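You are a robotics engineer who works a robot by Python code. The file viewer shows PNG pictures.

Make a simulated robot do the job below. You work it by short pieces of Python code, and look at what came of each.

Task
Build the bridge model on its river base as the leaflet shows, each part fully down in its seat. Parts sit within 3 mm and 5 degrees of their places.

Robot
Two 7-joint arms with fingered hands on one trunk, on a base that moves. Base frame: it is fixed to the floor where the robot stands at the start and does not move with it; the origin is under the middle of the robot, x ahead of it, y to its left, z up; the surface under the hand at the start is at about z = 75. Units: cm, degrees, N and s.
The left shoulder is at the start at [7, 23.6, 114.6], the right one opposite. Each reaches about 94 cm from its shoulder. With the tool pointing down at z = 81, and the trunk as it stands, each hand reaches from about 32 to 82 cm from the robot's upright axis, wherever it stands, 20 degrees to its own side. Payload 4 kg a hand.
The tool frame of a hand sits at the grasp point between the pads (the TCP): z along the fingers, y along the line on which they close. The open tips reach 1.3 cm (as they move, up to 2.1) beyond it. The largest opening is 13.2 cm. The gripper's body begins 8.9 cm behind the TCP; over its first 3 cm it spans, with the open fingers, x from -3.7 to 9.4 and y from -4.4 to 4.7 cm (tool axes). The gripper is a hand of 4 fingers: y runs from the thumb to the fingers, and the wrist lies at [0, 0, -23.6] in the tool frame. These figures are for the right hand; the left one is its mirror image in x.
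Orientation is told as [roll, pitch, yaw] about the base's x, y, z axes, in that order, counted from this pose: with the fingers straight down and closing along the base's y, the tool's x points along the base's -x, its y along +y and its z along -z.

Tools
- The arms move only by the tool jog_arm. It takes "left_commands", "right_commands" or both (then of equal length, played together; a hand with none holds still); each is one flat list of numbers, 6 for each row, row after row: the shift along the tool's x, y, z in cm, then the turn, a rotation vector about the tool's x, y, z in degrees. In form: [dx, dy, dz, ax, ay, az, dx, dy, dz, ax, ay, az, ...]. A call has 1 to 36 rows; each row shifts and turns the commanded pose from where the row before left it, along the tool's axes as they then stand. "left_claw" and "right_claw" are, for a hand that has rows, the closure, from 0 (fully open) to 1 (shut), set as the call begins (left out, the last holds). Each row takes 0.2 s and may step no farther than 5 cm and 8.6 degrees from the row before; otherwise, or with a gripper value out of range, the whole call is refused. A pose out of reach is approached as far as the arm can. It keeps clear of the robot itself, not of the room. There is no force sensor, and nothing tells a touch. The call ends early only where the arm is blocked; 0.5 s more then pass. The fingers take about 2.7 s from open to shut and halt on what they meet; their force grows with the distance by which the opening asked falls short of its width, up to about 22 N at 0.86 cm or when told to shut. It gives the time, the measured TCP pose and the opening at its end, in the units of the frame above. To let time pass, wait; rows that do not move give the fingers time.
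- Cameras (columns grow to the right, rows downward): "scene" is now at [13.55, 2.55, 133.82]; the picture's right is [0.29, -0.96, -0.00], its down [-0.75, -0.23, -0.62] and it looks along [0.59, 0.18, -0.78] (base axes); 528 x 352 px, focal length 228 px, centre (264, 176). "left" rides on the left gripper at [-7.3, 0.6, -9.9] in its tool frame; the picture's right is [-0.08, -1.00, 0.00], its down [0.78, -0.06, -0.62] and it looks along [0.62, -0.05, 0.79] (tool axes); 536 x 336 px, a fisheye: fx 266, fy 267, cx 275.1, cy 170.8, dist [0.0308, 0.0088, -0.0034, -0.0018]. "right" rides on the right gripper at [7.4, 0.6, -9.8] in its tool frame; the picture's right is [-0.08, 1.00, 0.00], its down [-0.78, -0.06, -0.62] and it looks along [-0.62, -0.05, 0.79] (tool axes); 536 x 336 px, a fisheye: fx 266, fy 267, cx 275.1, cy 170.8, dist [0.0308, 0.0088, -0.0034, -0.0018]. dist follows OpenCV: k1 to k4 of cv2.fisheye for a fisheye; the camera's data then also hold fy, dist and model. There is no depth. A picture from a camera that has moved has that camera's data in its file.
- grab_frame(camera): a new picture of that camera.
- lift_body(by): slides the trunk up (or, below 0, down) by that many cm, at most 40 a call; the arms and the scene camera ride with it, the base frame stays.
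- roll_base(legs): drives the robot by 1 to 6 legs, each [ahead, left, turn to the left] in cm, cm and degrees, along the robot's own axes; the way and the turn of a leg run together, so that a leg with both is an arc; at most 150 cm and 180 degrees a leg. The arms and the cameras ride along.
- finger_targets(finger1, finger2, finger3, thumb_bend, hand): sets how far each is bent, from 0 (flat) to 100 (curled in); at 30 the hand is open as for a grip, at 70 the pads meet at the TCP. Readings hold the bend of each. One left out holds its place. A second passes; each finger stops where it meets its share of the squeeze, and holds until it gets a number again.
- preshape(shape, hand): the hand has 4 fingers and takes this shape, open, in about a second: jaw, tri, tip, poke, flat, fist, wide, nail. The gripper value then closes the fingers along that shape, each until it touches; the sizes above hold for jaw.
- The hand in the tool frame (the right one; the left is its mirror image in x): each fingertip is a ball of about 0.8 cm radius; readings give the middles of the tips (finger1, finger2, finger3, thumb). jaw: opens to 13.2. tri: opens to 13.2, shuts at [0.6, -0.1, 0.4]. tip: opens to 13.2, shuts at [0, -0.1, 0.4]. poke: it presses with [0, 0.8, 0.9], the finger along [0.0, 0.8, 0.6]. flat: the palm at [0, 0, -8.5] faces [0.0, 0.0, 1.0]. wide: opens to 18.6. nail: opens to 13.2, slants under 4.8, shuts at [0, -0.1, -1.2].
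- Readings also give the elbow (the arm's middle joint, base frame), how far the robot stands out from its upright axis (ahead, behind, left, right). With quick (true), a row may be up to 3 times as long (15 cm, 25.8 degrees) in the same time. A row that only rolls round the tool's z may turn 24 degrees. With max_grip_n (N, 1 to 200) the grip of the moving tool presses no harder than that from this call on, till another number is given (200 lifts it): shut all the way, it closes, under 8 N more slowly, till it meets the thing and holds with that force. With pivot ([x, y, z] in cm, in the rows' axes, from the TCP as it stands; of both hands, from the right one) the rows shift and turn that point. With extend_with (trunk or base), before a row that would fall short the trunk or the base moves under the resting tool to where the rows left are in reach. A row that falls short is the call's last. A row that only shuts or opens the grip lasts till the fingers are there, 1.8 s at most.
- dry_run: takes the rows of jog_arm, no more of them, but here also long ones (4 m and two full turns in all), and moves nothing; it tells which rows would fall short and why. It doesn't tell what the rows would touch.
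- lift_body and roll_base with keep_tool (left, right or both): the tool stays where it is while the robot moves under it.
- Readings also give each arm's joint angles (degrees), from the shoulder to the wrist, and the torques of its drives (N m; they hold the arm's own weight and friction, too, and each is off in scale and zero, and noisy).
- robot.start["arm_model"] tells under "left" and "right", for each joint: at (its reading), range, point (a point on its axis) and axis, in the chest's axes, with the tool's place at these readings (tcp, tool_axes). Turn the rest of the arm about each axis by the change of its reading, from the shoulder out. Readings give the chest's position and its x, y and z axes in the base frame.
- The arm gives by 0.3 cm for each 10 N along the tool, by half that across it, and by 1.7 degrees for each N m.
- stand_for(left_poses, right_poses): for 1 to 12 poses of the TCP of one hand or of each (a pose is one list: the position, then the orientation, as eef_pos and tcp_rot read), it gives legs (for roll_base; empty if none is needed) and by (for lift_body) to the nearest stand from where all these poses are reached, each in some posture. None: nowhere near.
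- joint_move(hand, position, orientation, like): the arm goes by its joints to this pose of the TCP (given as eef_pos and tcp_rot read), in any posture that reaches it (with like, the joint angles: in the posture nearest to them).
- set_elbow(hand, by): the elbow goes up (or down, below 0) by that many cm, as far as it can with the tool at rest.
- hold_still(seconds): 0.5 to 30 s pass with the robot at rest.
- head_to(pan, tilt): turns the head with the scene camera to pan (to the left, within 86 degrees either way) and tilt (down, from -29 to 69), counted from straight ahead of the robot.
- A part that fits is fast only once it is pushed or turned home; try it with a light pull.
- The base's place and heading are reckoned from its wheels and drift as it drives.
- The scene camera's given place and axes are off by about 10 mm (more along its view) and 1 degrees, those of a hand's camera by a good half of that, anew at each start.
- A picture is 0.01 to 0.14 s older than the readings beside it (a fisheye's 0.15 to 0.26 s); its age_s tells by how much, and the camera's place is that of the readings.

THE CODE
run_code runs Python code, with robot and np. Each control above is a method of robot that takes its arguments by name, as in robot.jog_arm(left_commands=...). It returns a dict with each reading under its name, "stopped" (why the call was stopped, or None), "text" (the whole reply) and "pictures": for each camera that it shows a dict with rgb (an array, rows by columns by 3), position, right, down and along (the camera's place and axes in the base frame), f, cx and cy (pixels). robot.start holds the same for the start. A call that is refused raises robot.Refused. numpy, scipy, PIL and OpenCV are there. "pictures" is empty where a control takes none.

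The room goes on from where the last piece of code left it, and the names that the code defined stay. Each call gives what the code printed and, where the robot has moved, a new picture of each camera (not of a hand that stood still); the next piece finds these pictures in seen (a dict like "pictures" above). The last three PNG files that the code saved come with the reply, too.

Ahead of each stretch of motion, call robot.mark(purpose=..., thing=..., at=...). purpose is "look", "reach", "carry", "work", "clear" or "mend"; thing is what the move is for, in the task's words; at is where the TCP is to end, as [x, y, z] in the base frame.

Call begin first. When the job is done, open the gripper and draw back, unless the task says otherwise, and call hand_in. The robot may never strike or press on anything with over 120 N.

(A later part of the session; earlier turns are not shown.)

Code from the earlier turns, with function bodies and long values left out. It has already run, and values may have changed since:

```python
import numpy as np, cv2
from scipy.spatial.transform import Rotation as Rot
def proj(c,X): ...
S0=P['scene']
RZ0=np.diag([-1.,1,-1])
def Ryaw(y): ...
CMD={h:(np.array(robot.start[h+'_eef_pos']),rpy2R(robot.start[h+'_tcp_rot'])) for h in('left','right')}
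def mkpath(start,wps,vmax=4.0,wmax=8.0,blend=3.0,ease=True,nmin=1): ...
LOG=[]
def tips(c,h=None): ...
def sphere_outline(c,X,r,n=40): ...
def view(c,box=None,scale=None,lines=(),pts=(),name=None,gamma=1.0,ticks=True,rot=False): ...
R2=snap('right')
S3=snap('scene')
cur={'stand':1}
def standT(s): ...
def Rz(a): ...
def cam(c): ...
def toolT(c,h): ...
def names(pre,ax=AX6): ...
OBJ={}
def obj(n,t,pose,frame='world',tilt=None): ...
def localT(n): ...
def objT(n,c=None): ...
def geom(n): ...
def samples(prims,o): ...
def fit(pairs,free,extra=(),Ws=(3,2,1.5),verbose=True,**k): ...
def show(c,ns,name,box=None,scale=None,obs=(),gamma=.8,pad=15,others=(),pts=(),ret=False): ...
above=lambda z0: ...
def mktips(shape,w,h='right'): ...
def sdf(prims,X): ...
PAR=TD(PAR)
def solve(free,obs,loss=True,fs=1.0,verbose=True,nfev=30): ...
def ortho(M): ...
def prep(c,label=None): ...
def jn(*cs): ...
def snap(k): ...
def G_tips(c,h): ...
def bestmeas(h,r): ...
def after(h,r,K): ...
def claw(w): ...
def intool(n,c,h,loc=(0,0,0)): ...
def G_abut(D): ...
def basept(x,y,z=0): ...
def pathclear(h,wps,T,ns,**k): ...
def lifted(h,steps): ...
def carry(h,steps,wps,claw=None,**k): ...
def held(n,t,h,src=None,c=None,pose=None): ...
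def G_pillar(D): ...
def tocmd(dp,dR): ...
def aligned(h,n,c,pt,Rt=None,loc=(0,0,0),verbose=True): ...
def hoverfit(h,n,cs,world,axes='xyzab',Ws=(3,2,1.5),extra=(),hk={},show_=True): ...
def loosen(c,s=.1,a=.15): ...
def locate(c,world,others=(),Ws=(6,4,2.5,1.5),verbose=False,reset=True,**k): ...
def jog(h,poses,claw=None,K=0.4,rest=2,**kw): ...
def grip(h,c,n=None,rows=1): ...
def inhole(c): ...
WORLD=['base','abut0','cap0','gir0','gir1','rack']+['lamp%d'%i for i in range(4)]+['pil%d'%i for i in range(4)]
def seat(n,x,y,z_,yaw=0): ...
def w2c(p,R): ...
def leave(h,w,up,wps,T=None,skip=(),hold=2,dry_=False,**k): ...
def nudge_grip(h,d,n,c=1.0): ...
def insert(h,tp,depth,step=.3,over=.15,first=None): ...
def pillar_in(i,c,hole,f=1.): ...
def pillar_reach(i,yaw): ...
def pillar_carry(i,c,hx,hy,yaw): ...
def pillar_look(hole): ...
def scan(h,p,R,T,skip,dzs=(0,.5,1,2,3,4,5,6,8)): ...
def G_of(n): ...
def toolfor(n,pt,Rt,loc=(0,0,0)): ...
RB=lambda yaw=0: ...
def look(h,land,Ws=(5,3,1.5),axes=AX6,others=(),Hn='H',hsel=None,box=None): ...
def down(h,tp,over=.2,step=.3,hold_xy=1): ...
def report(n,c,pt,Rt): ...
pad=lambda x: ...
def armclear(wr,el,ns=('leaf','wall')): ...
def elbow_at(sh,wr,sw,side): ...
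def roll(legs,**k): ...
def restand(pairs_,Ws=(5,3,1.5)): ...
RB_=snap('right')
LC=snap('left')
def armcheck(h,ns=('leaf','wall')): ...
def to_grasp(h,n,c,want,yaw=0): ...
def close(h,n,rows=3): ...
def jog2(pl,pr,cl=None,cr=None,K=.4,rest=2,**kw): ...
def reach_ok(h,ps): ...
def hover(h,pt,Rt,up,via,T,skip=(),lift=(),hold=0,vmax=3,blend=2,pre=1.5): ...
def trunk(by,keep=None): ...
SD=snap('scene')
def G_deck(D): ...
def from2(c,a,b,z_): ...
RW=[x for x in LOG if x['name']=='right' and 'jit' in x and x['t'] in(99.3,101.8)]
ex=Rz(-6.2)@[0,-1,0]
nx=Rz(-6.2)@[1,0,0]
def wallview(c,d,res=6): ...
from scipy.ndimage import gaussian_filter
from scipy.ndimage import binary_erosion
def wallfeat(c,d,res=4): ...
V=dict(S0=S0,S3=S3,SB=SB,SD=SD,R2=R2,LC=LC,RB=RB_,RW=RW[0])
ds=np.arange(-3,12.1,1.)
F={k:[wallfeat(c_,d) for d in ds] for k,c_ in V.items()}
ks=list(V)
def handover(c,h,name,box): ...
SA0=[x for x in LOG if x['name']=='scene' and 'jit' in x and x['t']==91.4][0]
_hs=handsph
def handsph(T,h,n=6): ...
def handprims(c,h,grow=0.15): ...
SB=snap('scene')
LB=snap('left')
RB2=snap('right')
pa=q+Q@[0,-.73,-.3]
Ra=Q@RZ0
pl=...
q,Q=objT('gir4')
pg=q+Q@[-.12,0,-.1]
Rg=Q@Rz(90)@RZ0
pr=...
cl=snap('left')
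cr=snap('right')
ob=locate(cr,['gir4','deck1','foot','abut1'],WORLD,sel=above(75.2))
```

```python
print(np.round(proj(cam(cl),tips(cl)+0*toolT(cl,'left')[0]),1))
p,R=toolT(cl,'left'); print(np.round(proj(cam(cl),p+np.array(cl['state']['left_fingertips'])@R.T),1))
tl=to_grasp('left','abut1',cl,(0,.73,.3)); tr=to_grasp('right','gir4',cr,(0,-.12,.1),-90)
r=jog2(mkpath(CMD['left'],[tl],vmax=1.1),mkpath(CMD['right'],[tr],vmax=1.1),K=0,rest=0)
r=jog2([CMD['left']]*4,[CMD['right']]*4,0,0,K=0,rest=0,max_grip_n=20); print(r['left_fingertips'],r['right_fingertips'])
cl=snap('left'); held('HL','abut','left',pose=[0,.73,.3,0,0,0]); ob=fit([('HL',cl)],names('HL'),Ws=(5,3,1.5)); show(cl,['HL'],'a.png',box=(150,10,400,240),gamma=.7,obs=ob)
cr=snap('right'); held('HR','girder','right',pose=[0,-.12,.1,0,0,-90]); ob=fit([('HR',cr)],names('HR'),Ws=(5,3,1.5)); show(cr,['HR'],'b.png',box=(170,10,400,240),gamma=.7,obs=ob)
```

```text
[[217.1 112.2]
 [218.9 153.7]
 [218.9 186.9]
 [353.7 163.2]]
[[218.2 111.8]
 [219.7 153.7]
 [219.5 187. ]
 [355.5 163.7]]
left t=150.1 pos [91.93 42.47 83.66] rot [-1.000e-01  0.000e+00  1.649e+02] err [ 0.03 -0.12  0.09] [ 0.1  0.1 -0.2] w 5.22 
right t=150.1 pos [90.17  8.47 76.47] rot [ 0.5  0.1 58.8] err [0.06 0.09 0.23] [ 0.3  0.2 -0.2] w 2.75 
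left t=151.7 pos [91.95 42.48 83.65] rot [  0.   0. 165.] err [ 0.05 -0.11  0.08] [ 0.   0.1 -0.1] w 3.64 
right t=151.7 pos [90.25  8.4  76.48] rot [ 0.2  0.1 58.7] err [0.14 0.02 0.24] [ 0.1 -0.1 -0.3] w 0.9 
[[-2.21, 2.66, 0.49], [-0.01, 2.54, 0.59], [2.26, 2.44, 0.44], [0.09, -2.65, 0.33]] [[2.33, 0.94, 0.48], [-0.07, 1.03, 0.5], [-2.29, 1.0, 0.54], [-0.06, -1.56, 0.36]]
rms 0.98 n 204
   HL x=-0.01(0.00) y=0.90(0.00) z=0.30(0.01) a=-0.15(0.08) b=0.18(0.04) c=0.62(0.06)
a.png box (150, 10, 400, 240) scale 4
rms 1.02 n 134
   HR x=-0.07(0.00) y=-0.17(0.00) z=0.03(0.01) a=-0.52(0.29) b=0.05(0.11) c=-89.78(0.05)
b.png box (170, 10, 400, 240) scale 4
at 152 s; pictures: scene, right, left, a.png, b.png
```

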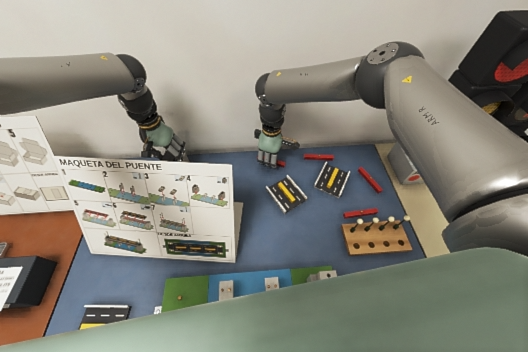

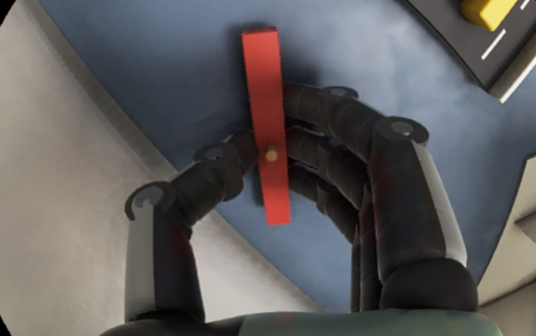

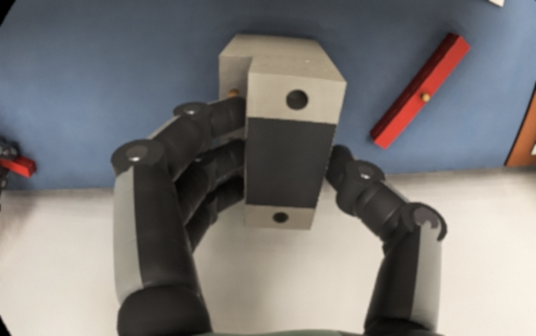

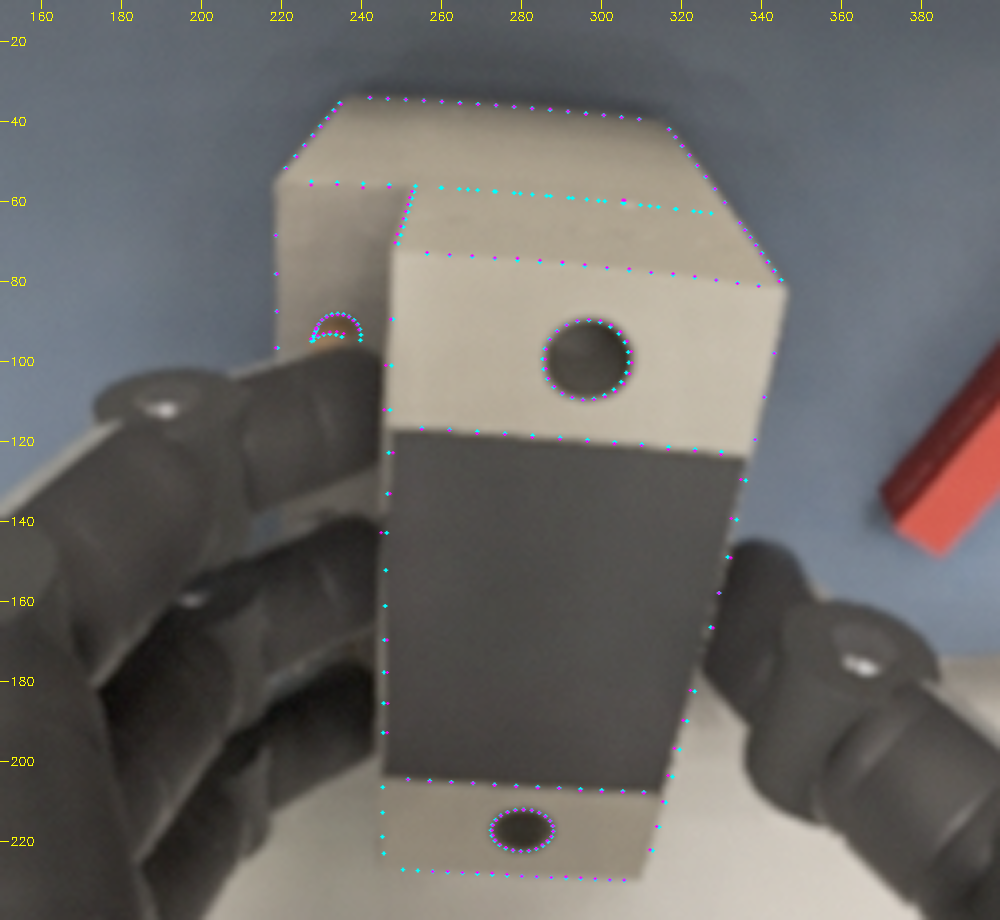

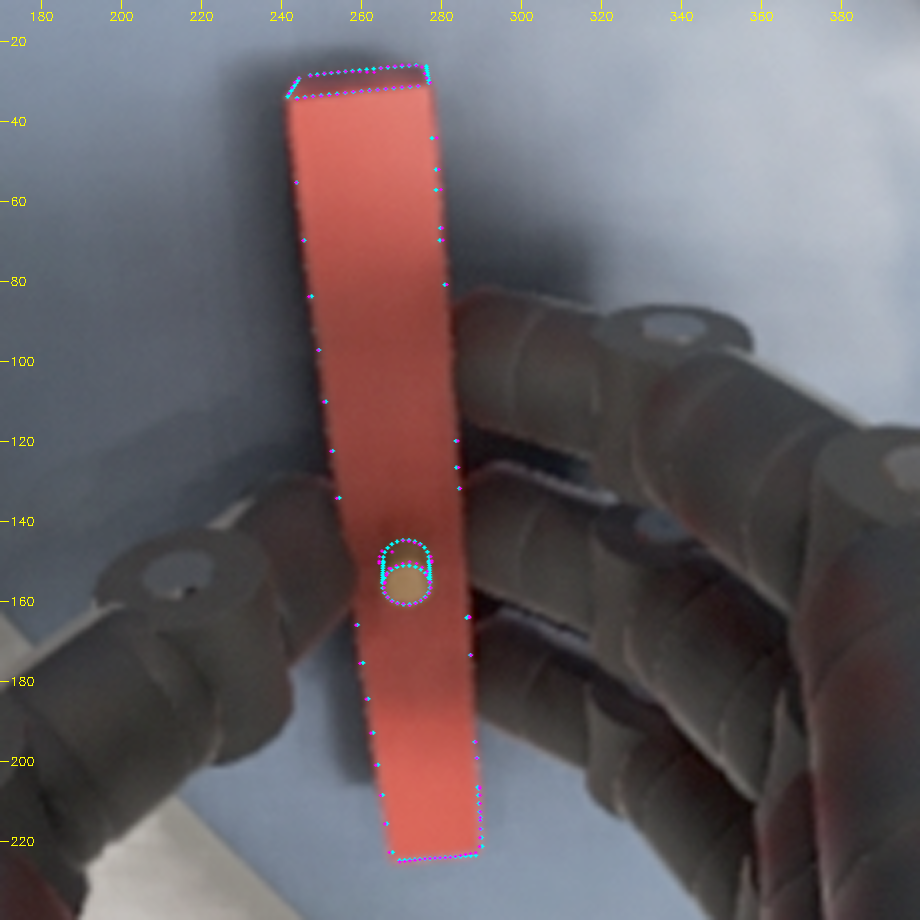

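```python
WORLD.remove('abut1');WORLD.remove('gir4')
p0,R0_=CMD['left']
pl=leave('left',None,[.4,.8,1.5],[(p0+[-1.5,0,16],R0_),(np.r_[p0[:2]+[-4,0],113.8],R0_),w2c([66,42,113.8],Ryaw(173))],mktips('jaw',3.6,'left'),hold=0,vmax=3,blend=2.5,dry_=True)
p0,R0_=CMD['right']
pr=leave('right',None,[.4,.8,1.5],[(p0+[-3,-1,8],R0_),w2c([76,4,93],Ryaw(78))],mktips('jaw',1.2),hold=0,vmax=1.6,blend=2.5,dry_=True)
def loadclear(h,n,ps,skip=()):
    Rs,ts=standT(cur['stand']); X,_,_=samples(geom(n),np.array([50,50,50.])); p,R=localT(n); X=X@R.T+p; m={}
    for i,(q,Q) in enumerate(ps):
        Y=X@(Rs@Q@RZ0).T+Rs@q+ts
        for w in WORLD:
            if w in skip: continue
            a,A=objT(w); d=round(float(sdf(geom(w),(Y-a)@A).min()),2)
            if w not in m or d<m[w][0]: m[w]=(d,i)
    print('load clearance',sorted(m.items(),key=lambda x:x[1])[:4])
loadclear('left','HL',pl)
assert reach_ok('left',pl) and reach_ok('right',pr)
robot.mark(purpose='carry',thing='abutment 2',at=list(np.round(basept(0,18.4,8.8),1)))
r=jog2(pl,pr,rest=0); print(r['left_width'],r['right_width'])
r=roll([[-17,0,0]])
SA=snap('scene');cl=snap('left');cr=snap('right')
ob=restand([(n,x,WORLD+['HL','HR'],dict(sel=above(75.3))) for n,x in(('base',SA),('capL',SA),('abutR',SA),('rack',SA),('gir0',SA),('deck2',SA),('deck2',cl),('base',cl),('base',cr),('abutR',cr),('deck1',cr))])
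ob=fit([('HL',cl)],names('HL'),Ws=(8,5,3,1.5)); ob=fit([('HR',cr)],names('HR'),Ws=(5,3,1.5))
```

```text
22 rows; clearance [('rib', (2.96, 4)), ('wall', (3.61, 2)), ('leaf', (4.22, 4)), ('gir5', (10.07, 2)), ('foot', (12.48, 2))]
18 rows; clearance [('wall', (2.24, 2)), ('deck1', (5.07, 3)), ('gir3', (10.88, 2)), ('leaf', (12.71, 17)), ('deck0', (12.93, 9))]
load clearance [('leaf', (3.3, 15)), ('wall', (4.97, 0)), ('rib', (5.13, 15)), ('gir5', (5.75, 0))]
left t=157.2 pos [ 66.17  41.81 113.58] rot [  0.   -0.2 173.2] err [ 0.   -0.09 -0.22] [0.  0.2 0.1] w 3.57 
right t=157.2 pos [76.01  3.91 93.19] rot [ 0.  -0.1 77.9] err [-0.21  0.    0.19] [ 0.1 -0.  -0.2] w 0.85 
3.57 0.85
None [10.13, 21.12, 0.2] [10.43, 21.65, 123.55]
left [ 49.03  41.87 113.76] [1.00e-01 1.00e-01 1.73e+02]
right [59.03  4.04 93.15] [-0.1 -0.1 77.9]
rms 0.75 n 1171
   st5 x=-0.13(0.04) y=0.10(0.05) c=0.01(0.05)
rms 1.17 n 220
   HL x=-0.04(0.00) y=0.86(0.00) z=0.23(0.01) a=-0.48(0.08) b=-0.23(0.04) c=0.41(0.06)
rms 0.84 n 135
   HR x=-0.07(0.00) y=-0.20(0.00) z=-0.03(0.01) a=0.55(0.25) b=-0.71(0.10) c=-89.77(0.05)
at 159 s; pictures: scene, right, left
```

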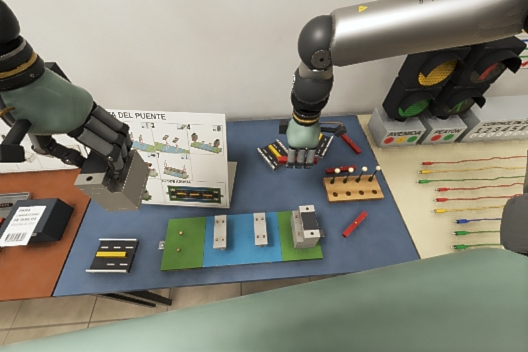

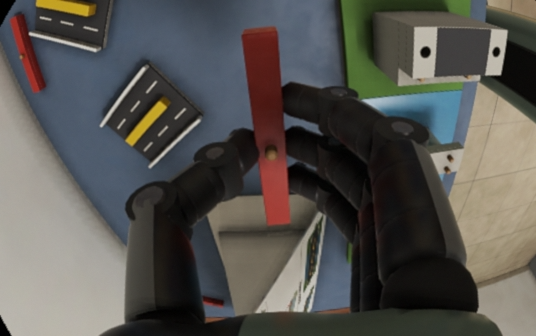

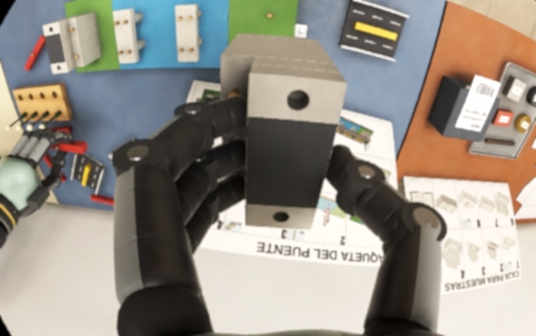

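```python
def hover(h,pt,Rt,up,via,T,skip=(),lift=(),hold=0,vmax=3,blend=2,pre=1.5,Hn='H'):
    tp=w2c(*toolfor(Hn,np.array(pt)+[0,0,up],Rt)); wps=list(via)+[(tp[0]+[0,0,pre],tp[1]),tp]; hold=hold if len(lift) else max(hold,1)
    ps=leave(h,None,list(lift),wps,T,skip=skip,hold=hold,vmax=vmax,blend=blend,dry_=True); loadclear(h,Hn,ps[len(lift)+hold+1:],skip)
    assert reach_ok(h,ps)
    r=leave(h,None,list(lift),wps,None,skip=skip,hold=hold,vmax=vmax,blend=blend); print(r[h+'_joint angles']); return r
sa=basept(0,17.7,9.12)
r=hover('left',sa,RB(180),1.35,[],mktips('jaw',3.6,'left'),vmax=3,pre=4,Hn='HL')
cl=look('left',['base','capL','capR','deck2'],Hn='HL')
tp=aligned('left','HL',cl,basept(0,17.7,0),RB(180),(0,0,-9.12))
s=snap('scene'); locate(s,['base','rack','capL','abutR'],['HL']+WORLD,Ws=(2,1.5)); show(s,['HL','base'],'b.png',others=WORLD,box=(140,190,230,280))
```

```text
12 rows; clearance [('capL', (8.05, 11)), ('base', (8.25, 11)), ('pil2', (9.34, 11)), ('pil3', (9.42, 11)), ('deck2', (12.56, 11))]
load clearance [('base', (1.35, 9)), ('capL', (7.8, 7)), ('leaf', (7.94, 9)), ('foot', (8.13, 9))]
left t=162.3 pos [48.19 40.84 86.71] rot [  0.4   0.2 173.6] err [ 0.17  0.01 -0.15] [0.1 0.  0.2] w 3.57 
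[108.9, 40.7, -125.7, 131.9, -62.9, -4.4, 79.2]
locate left [-0.12  0.18  0.08 -0.2  -0.23 -0.1 ] rms 1.12 [73, 195, 77, 234]
rms 1.10 n 212
   HL x=-0.03(0.00) y=0.86(0.00) z=0.26(0.01) a=-0.63(0.08) b=-0.15(0.04) c=0.43(0.06)
a.png box (0, 0, 536, 336) scale 3
part off target by [0.07 0.13 1.31] turn needed [ 0.   0.3 -0.1]
locate scene [ 0.04  0.04  0.05 -0.02 -0.02 -0.05] rms 0.82 [69, 63, 43, 134]
b.png box (140, 190, 230, 280) scale 10
at 162 s; pictures: scene, left, a.png, b.png
```

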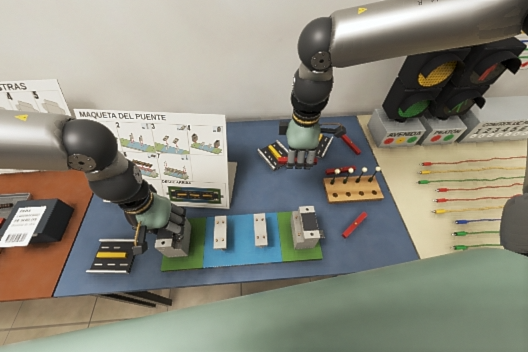

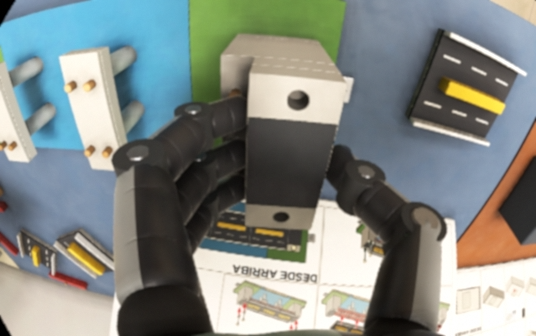

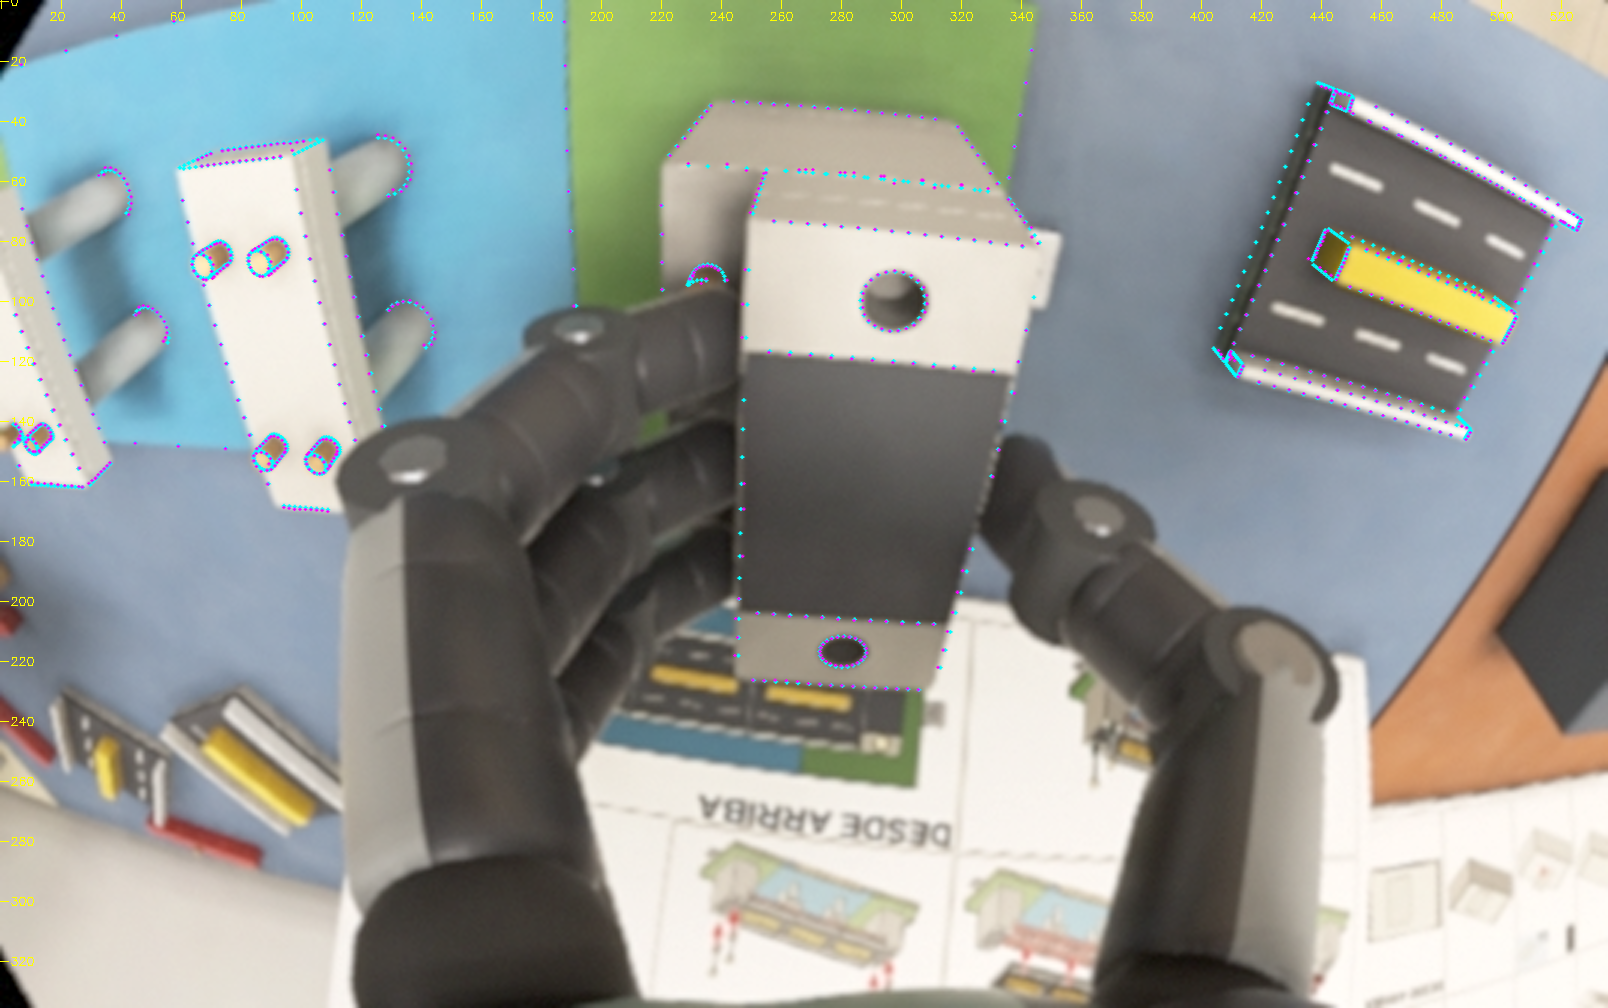

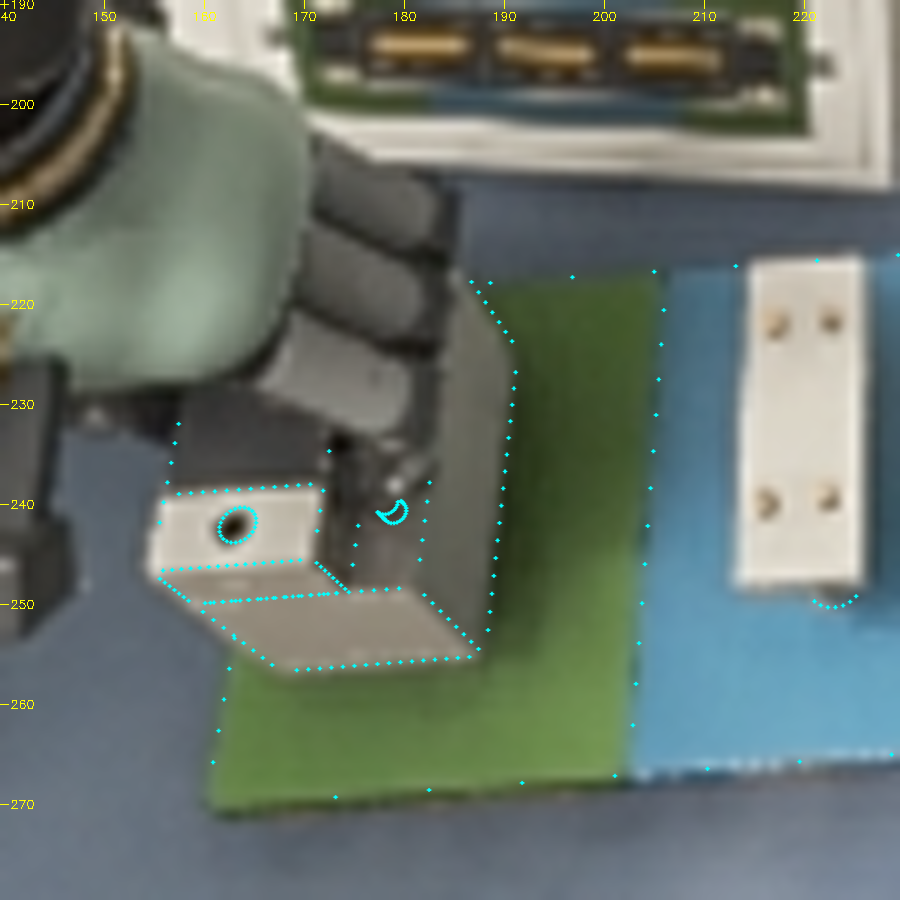

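```python
robot.mark(purpose='work',thing='abutment 2',at=list(np.round(tp[0],1)))
r=down('left',tp,over=.15,step=.25,hold_xy=2); print(r['left_fingertips'])
cl=look('left',['base','capL','capR','deck2'],Hn='HL',Ws=(8,5,3,1.5))
report('HL',cl,sa,RB(180))
```

```text
left t=164.4 pos [47.88 40.78 85.35] rot [  0.4   0.2 173.6] err [-0.18  0.08  0.01] [ 0.  -0.3  0.2] w 3.61 
[[-2.29, 2.45, 0.41], [-0.01, 2.54, 0.59], [2.28, 2.4, 0.37], [-0.04, -2.66, 0.28]]
locate left [ 0.03  0.11  0.03 -0.22 -0.26 -0.14] rms 1.10 [74, 203, 43, 229]
rms 1.21 n 216
   HL x=-0.03(0.00) y=0.83(0.00) z=0.29(0.01) a=-0.40(0.08) b=0.26(0.04) c=0.41(0.06)
a.png box (0, 0, 536, 336) scale 3
OFF (base axes) [-0.01  0.02 -0.01] angles [-0.2 -0.7  0.1]
at 164 s; pictures: scene, left, a.png
```

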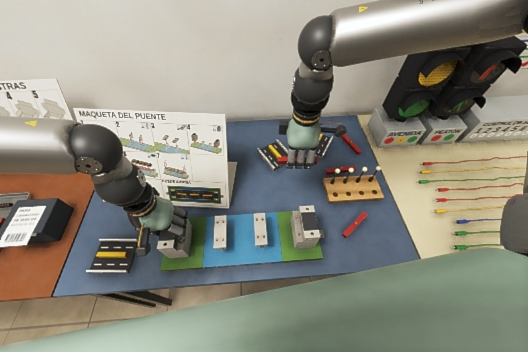

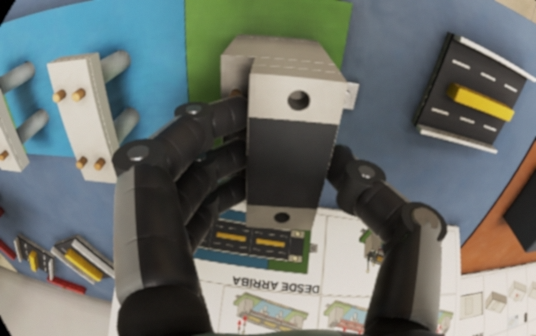

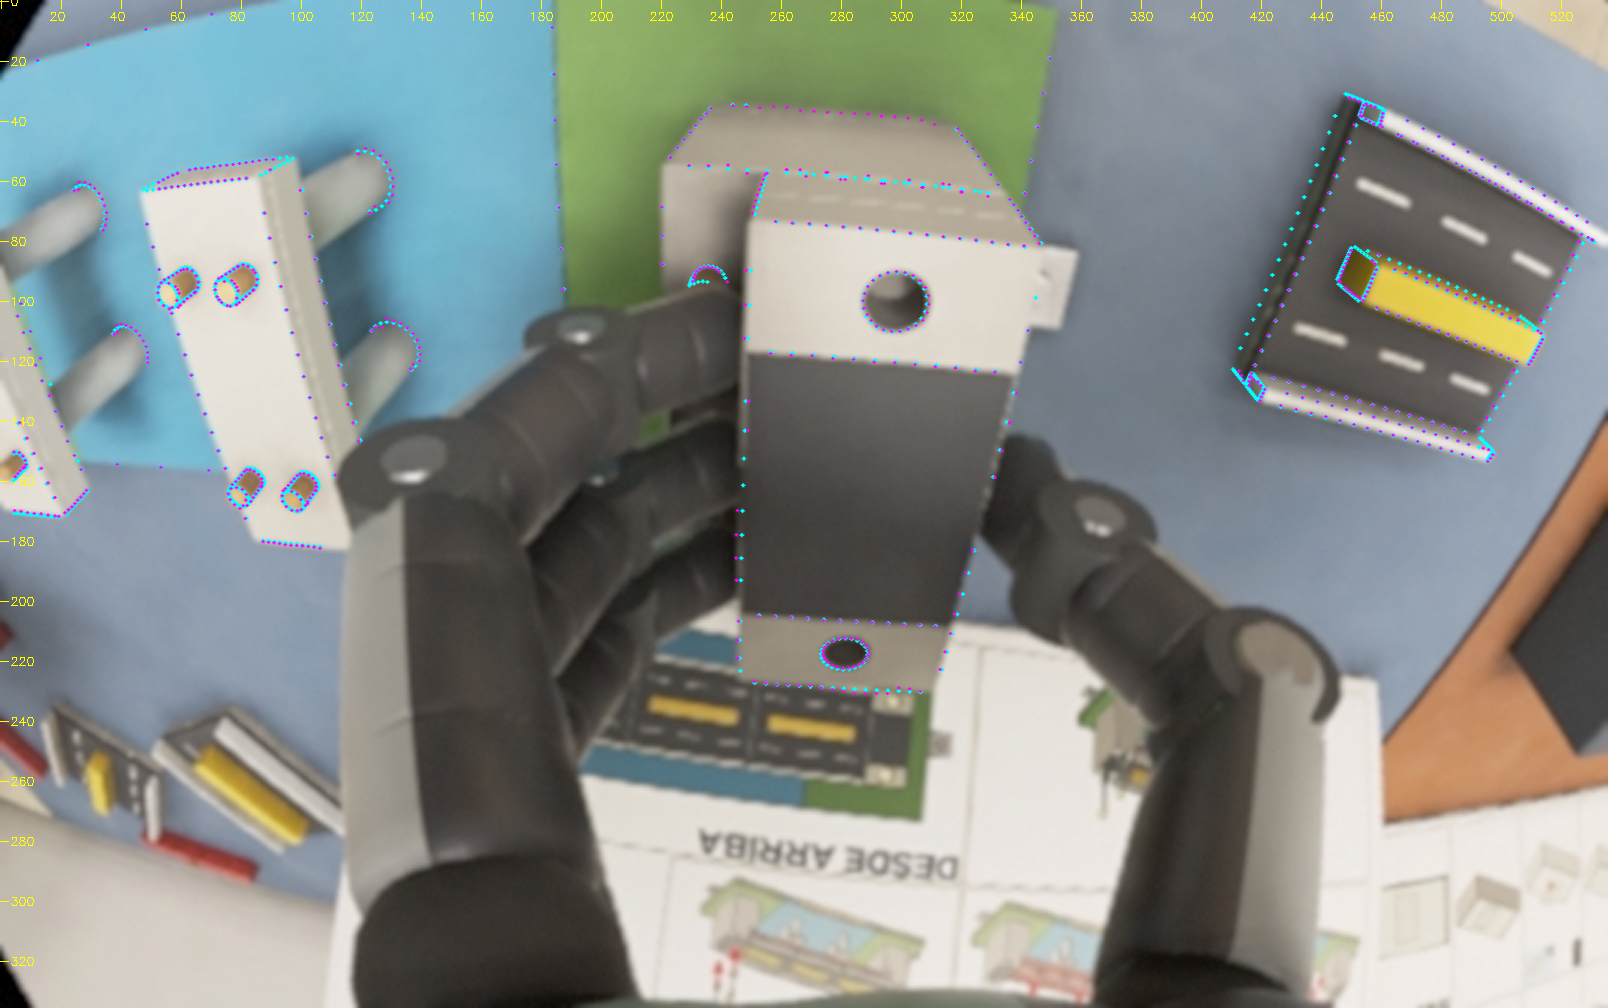

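```python
OBJ['abutL']=('abut','world'); seat('abutL',0,17.7,9.1,180); WORLD.append('abutL')
p0=CMD['left'][0]
pl=leave('left',5.4,[1.2,1.8],[(p0+[0,1,8],Ryaw(172)),w2c([50,57,105],Ryaw(140))],mktips('jaw',5.4,'left'),hold=3,vmax=3,blend=2.5,dry_=True)
sg=basept(2.5,-11,8.0); tp=w2c(*toolfor('HR',sg+[0,0,1.3],RB()))
pr=leave('right',None,[],[(tp[0]+[2,-1,4.5],tp[1]),(tp[0]+[0,0,1.5],tp[1]),tp],mktips('jaw',1.2),hold=6,vmax=2,blend=1.5,dry_=True); loadclear('right','HR',pr)
assert reach_ok('left',pl) and reach_ok('right',pr)
robot.mark(purpose='carry',thing='girder 1',at=list(np.round(sg,1)))
r=jog2(pl,pr,5.4,None); print(r['right_joint angles'])
c=look('right',['base','capR','capL','abutR','abutL'],Hn='HR')
tp=aligned('right','HR',c,sg,RB())
```

```text
15 rows; clearance [('abutL', (1.79, 4)), ('capL', (8.42, 4)), ('pil2', (9.7, 4)), ('pil3', (9.78, 4)), ('base', (9.92, 4))]
17 rows; clearance [('capR', (1.99, 16)), ('abutR', (2.18, 16)), ('pil0', (3.52, 16)), ('pil1', (4.31, 16)), ('base', (7.99, 16))]
load clearance [('abutR', (0.21, 15)), ('capR', (0.61, 16)), ('pil0', (1.77, 16)), ('pil1', (4.39, 16))]
left t=170.0 pos [ 50.23  56.91 104.9 ] rot [-1.000e-01  2.000e-01  1.402e+02] err [ 0.09  0.02 -0.1 ] [-0.1 -0.2  0.2] w 5.33 
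right t=170.0 pos [47.18 11.3  86.03] rot [-0.5  0.9 83.7] err [0.02 0.03 0.07] [-0.2  0.1  0.1] w 0.85 
[102.6, 24.4, -117.4, 128.0, -66.3, -4.3, 16.3]
locate right [ 0.16 -0.13 -0.02  0.2  -0.08  0.14] rms 1.09 [41, 26, 139, 81, 11]
rms 0.89 n 131
   HR x=-0.07(0.00) y=-0.23(0.00) z=-0.00(0.01) a=-0.14(0.26) b=-0.36(0.11) c=-89.78(0.05)
a.png box (0, 0, 536, 336) scale 3
part off target by [ 0.23 -0.01  1.34] turn needed [ 0.4  0.7 -0.3]
at 170 s; pictures: scene, right, left, a.png
```

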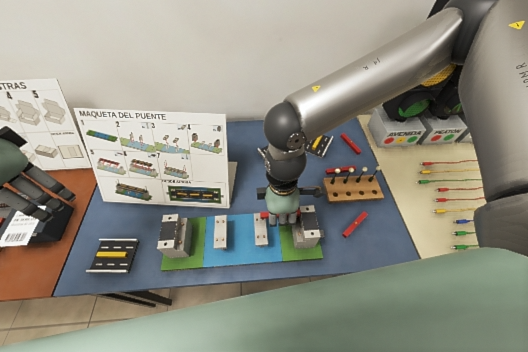

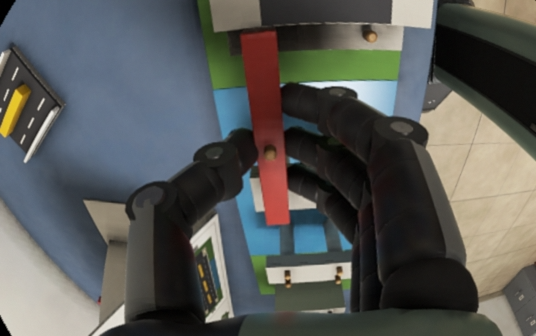

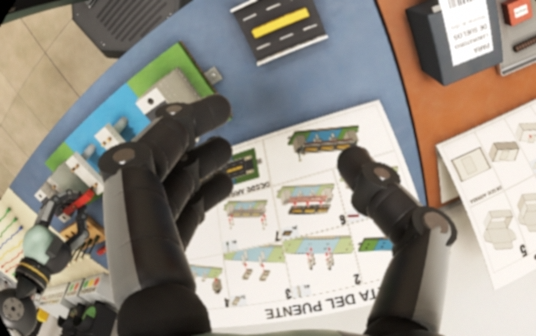

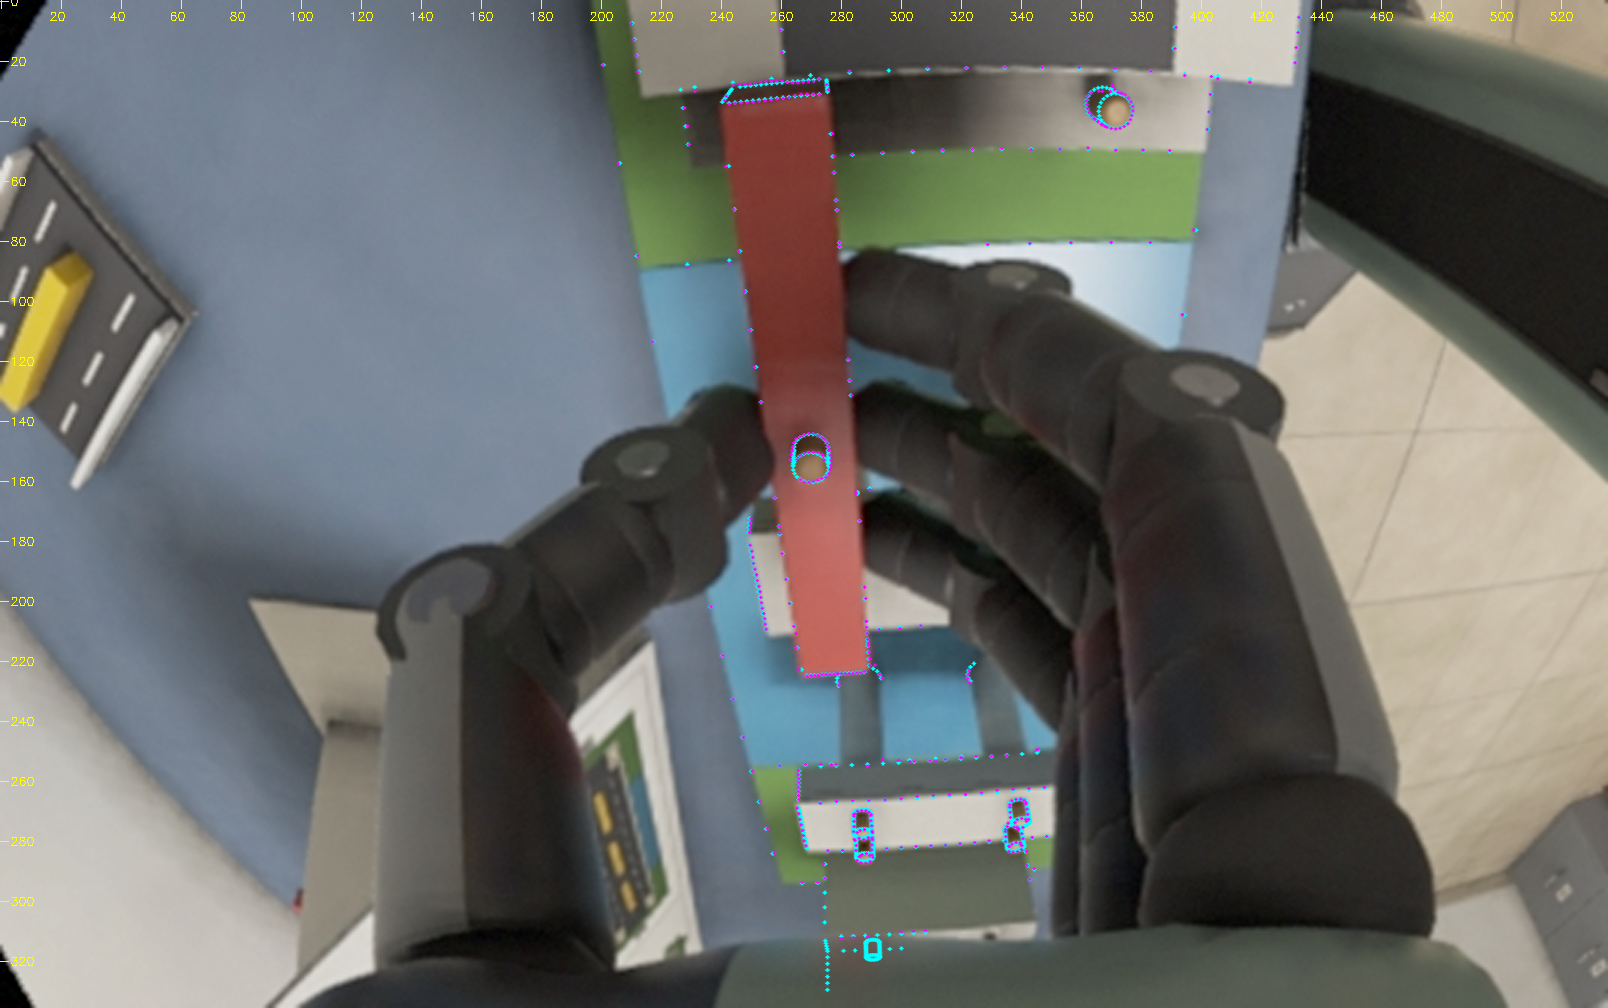

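```python
def recent(name,t0,t1=1e9):
    out=[]
    for x in LOG:
        if x['name']==name and 'jit' in x and t0<=x['t']<=t1 and not any(y['t']==x['t'] for y in out): out.append(x)
    return out
def bpose(n):
    p,R=objT('base'); q,Q=objT(n); return np.round(R.T@(q-p),2),np.round(Rot.from_matrix(R.T@Q).as_euler('xyz',degrees=True),1)
def structure(ns,cs,axes='xyzc',oth=(),Ws=(2,1.5),fixed=('base',)):
    for x in cs: loosen(x)
    ob=fit([(n,x,WORLD+[o for o in oth if x['state'][OBJ[o][1]+'_width']<4],dict(sel=above(75.3))) for x in cs for n in list(ns)+list(fixed)],[k for n in ns for k in names(n,axes)]+jn(*cs),Ws=Ws,verbose=False)
    for n in ns: print(n,*bpose(n))
    return ob
SE=snap('scene');LF_=snap('left')
cs=recent('right',135)+recent('left',159,165)+[SE,LF_]; cs=[x for x in cs if not 140<x['t']<158]; print([(x['name'],x['t']) for x in cs])
ob=structure(['abutR','capR','capL'],cs,oth=['HL','HR'])
ob=structure(['abutL'],[SE,LF_,c],oth=['HR'])
def pegs(side,span):
    def lp(n,loc): p,R=objT(n); return p+R@np.array(loc,float)
    A={-1:lp('abutR',(side*2.5,2.0,-2.72)),0:lp('capR',(side*2.5,.8,0)),1:lp('capL',(side*2.5,.8,0))}[span]
    B={-1:lp('capR',(side*2.5,-.8,0)),0:lp('capL',(side*2.5,-.8,0)),1:lp('abutL',(-side*2.5,2.0,-2.72))}[span]
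    d=B-A; yaw=np.degrees(np.arctan2(d[1],d[0]))-90; m=(A+B)/2; m[2]=PAR['base.z']+8.0
    print('peg distance %.2f'%np.linalg.norm(d),'mid',np.round(RB().T@(m-basept(0,0)),2),'yaw %.2f'%(yaw-PAR['base.c'])); return m,Rz(yaw)
for side in(1,-1):
    for span in(-1,0,1): pegs(side,span)
sg,Rs_=pegs(1,-1); tp=aligned('right','HR',c,sg,Rs_)
```

```text
[('right', 135.3), ('right', 159.3), ('right', 170.0), ('left', 159.3), ('left', 162.3), ('left', 164.4), ('scene', 170.0), ('left', 170.0)]
abutR [ -0.03 -17.69   9.16] [ 0.   0.  -0.1]
capR [-0.01 -5.44  6.46] [-1.4 -0.6  0.6]
capL [0.06 5.45 6.45] [0.  0.  0.1]
abutL [ 0.06 17.69  9.09] [   0.     0.  -179.1]
peg distance 9.48 mid [  2.48 -10.95   8.  ] yaw -0.16
peg distance 9.27 mid [2.52 0.02 8.  ] yaw -0.51
peg distance 9.47 mid [ 2.58 10.99  8.  ] yaw -0.20
peg distance 9.42 mid [ -2.52 -10.98   8.  ] yaw -0.16
peg distance 9.32 mid [-2.48 -0.01  8.  ] yaw -0.51
peg distance 9.41 mid [-2.42 10.95  8.  ] yaw -0.20
peg distance 9.48 mid [  2.48 -10.95   8.  ] yaw -0.16
part off target by [ 0.21 -0.09  1.41] turn needed [ 0.5  0.6 -0.2]
at 170 s; pictures: none, as the robot has not moved
```

```python
robot.mark(purpose='work',thing='girder 1',at=list(np.round(tp[0],1)))
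r=down('right',tp,over=.15,step=.25,hold_xy=2); print(r['right_fingertips'])
c=look('right',['base','capR','capL','abutR','abutL'],Hn='HR',Ws=(8,5,3,1.5))
report('HR',c,basept(2.5,-11,8.05),RB())
```

```text
right t=172.1 pos [46.95 11.43 84.54] rot [ 0.1  0.3 83.3] err [-0.01  0.06  0.11] [ 0.1 -0.  -0.1] w 0.86 
[[2.28, 0.91, 0.52], [-0.04, 0.94, 0.5], [-2.29, 1.0, 0.54], [0.07, -1.65, 0.36]]
locate right [ 0.15 -0.12  0.07  0.09 -0.11 -0.17] rms 0.94 [37, 39, 144, 86, 4]
rms 0.95 n 111
   HR x=-0.08(0.01) y=-0.26(0.00) z=0.06(0.01) a=-0.06(0.26) b=-0.46(0.15) c=-89.83(0.05)
a.png box (0, 0, 536, 336) scale 3
OFF (base axes) [-0.01  0.01  0.02] angles [ 0.2 -0.1 -0.5]
at 172 s; pictures: scene, right, a.png
```

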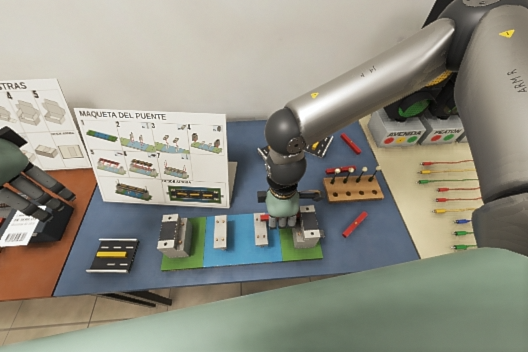

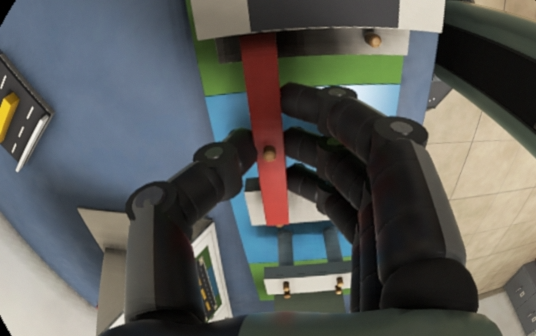

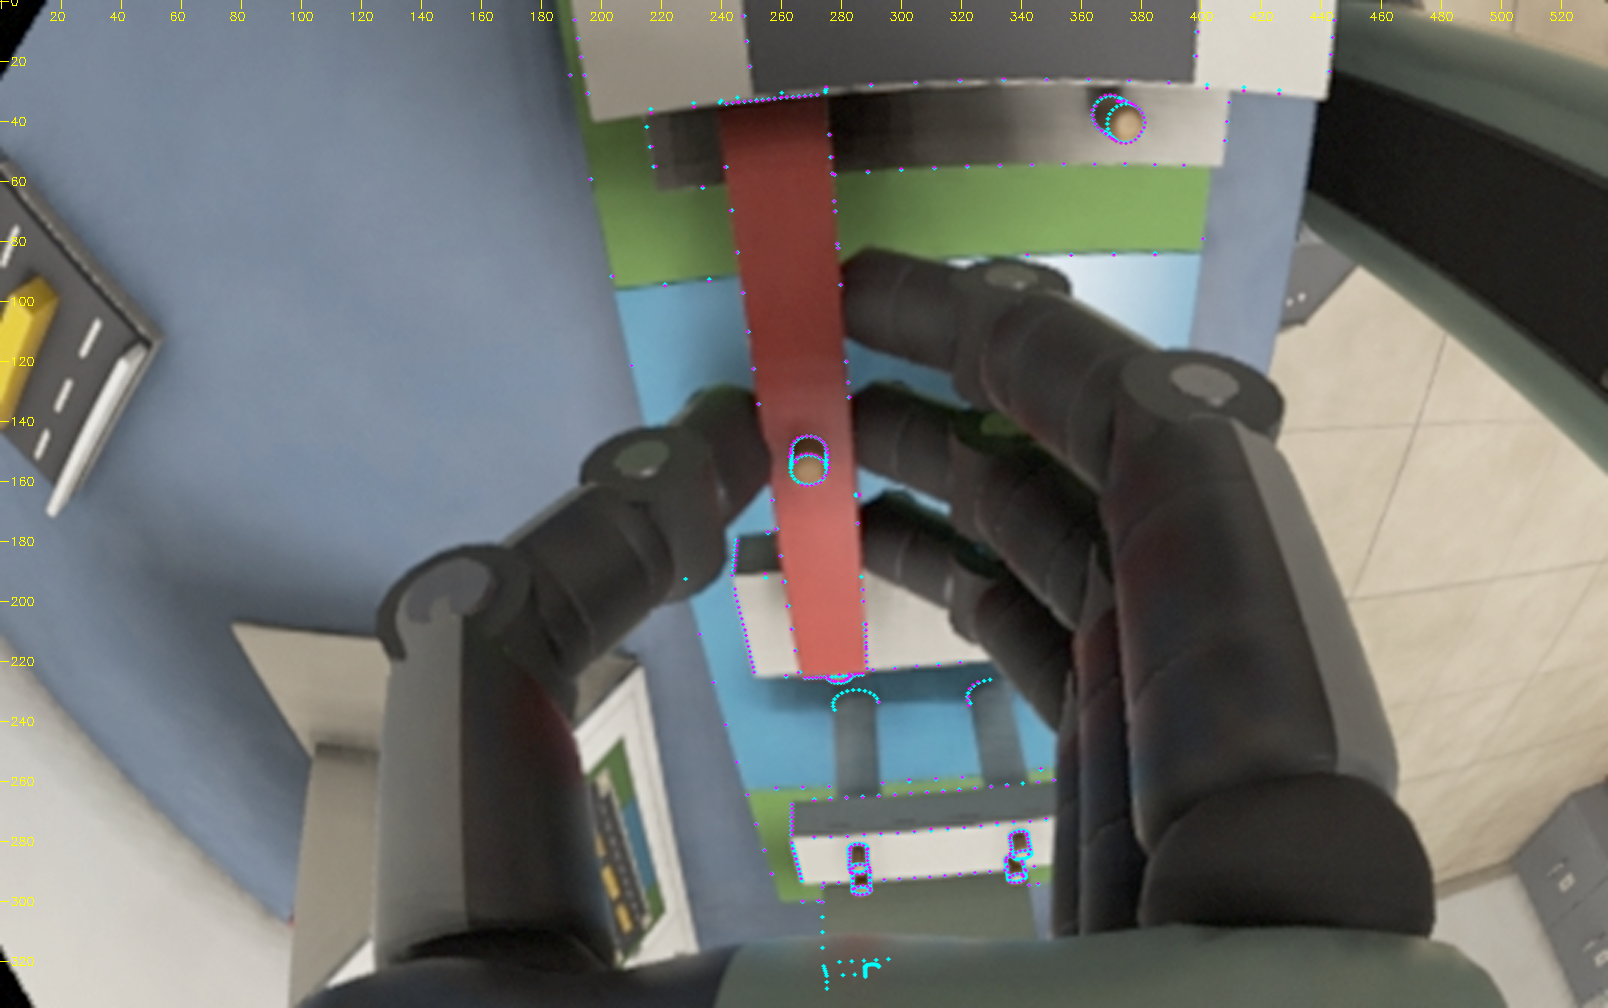

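```python
def placed(n,t,src,c):
    q,Q=objT(src,c); obj(n,t,[*q,0,0,np.degrees(np.arctan2(Q[1,0],Q[0,0]))]); WORLD.append(n)
def girder_pose(n,yo=90,dy=0,dz=-.1):
    q,Q=objT(n); Rg=Q@Rz(yo)@RZ0; return q+Q@[0,dy,dz]+Rg@[0,.15,0],Rg
def girder_reach(h,n,via,land,yo=90,dy=0,up=(1.2,1.8),w=2.7,vmax=3.2):
    pg,Rg=girder_pose(n,yo,dy); robot.mark(purpose='reach',thing='girder',at=list(np.round(pg,1)))
    wps=list(via)+[w2c(pg+[0,0,4],Rg),w2c(pg,Rg)]
    ps=leave(h,w,list(up),wps,mktips('jaw',w,h),vmax=vmax,blend=2,dry_=True); assert reach_ok(h,ps)
    r=leave(h,w,list(up),wps,mktips('jaw',w,h),vmax=vmax,blend=2)
    c=snap(h); ob=locate(c,[n]+land,WORLD,sel=above(75.2)); print(intool(n,c,h))
    show(c,[n],'a.png',obs=ob,gamma=.7,others=WORLD,box=(170,0,400,250)); return c
placed('gRF','girder','HR',c)
p0=CMD['right'][0]
c=girder_reach('right','gir0',[(np.r_[p0[:2]+[0,-2],90],Ryaw(88)),w2c([44,-9,88.5],Ryaw(115))],['base','rack','abutR'])
```

```text
17 rows; clearance [('gir0', (0.56, 16)), ('gRF', (1.52, 3)), ('abutR', (2.31, 8)), ('capR', (3.28, 3)), ('rack', (4.11, 16))]
17 rows; clearance [('gir0', (0.56, 16)), ('gRF', (1.52, 3)), ('abutR', (2.31, 8)), ('capR', (3.28, 3)), ('rack', (4.11, 16))]
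right t=177.2 pos [ 44.05 -12.51  76.5 ] rot [-1.000e-01  0.000e+00  1.214e+02] err [-0.05 -0.1   0.17] [ 0.1 -0.1  0.2] w 2.78 
locate right [ 0.21 -0.07 -0.05 -0.02  0.29 -0.2 ] rms 1.14 [119, 8, 21, 11]
(array([ 0.13, -0.1 ,  0.  ]), array([ -0.1,  -0.2, -90.1]))
a.png box (170, 0, 400, 250) scale 4
at 177 s; pictures: scene, right, a.png
```

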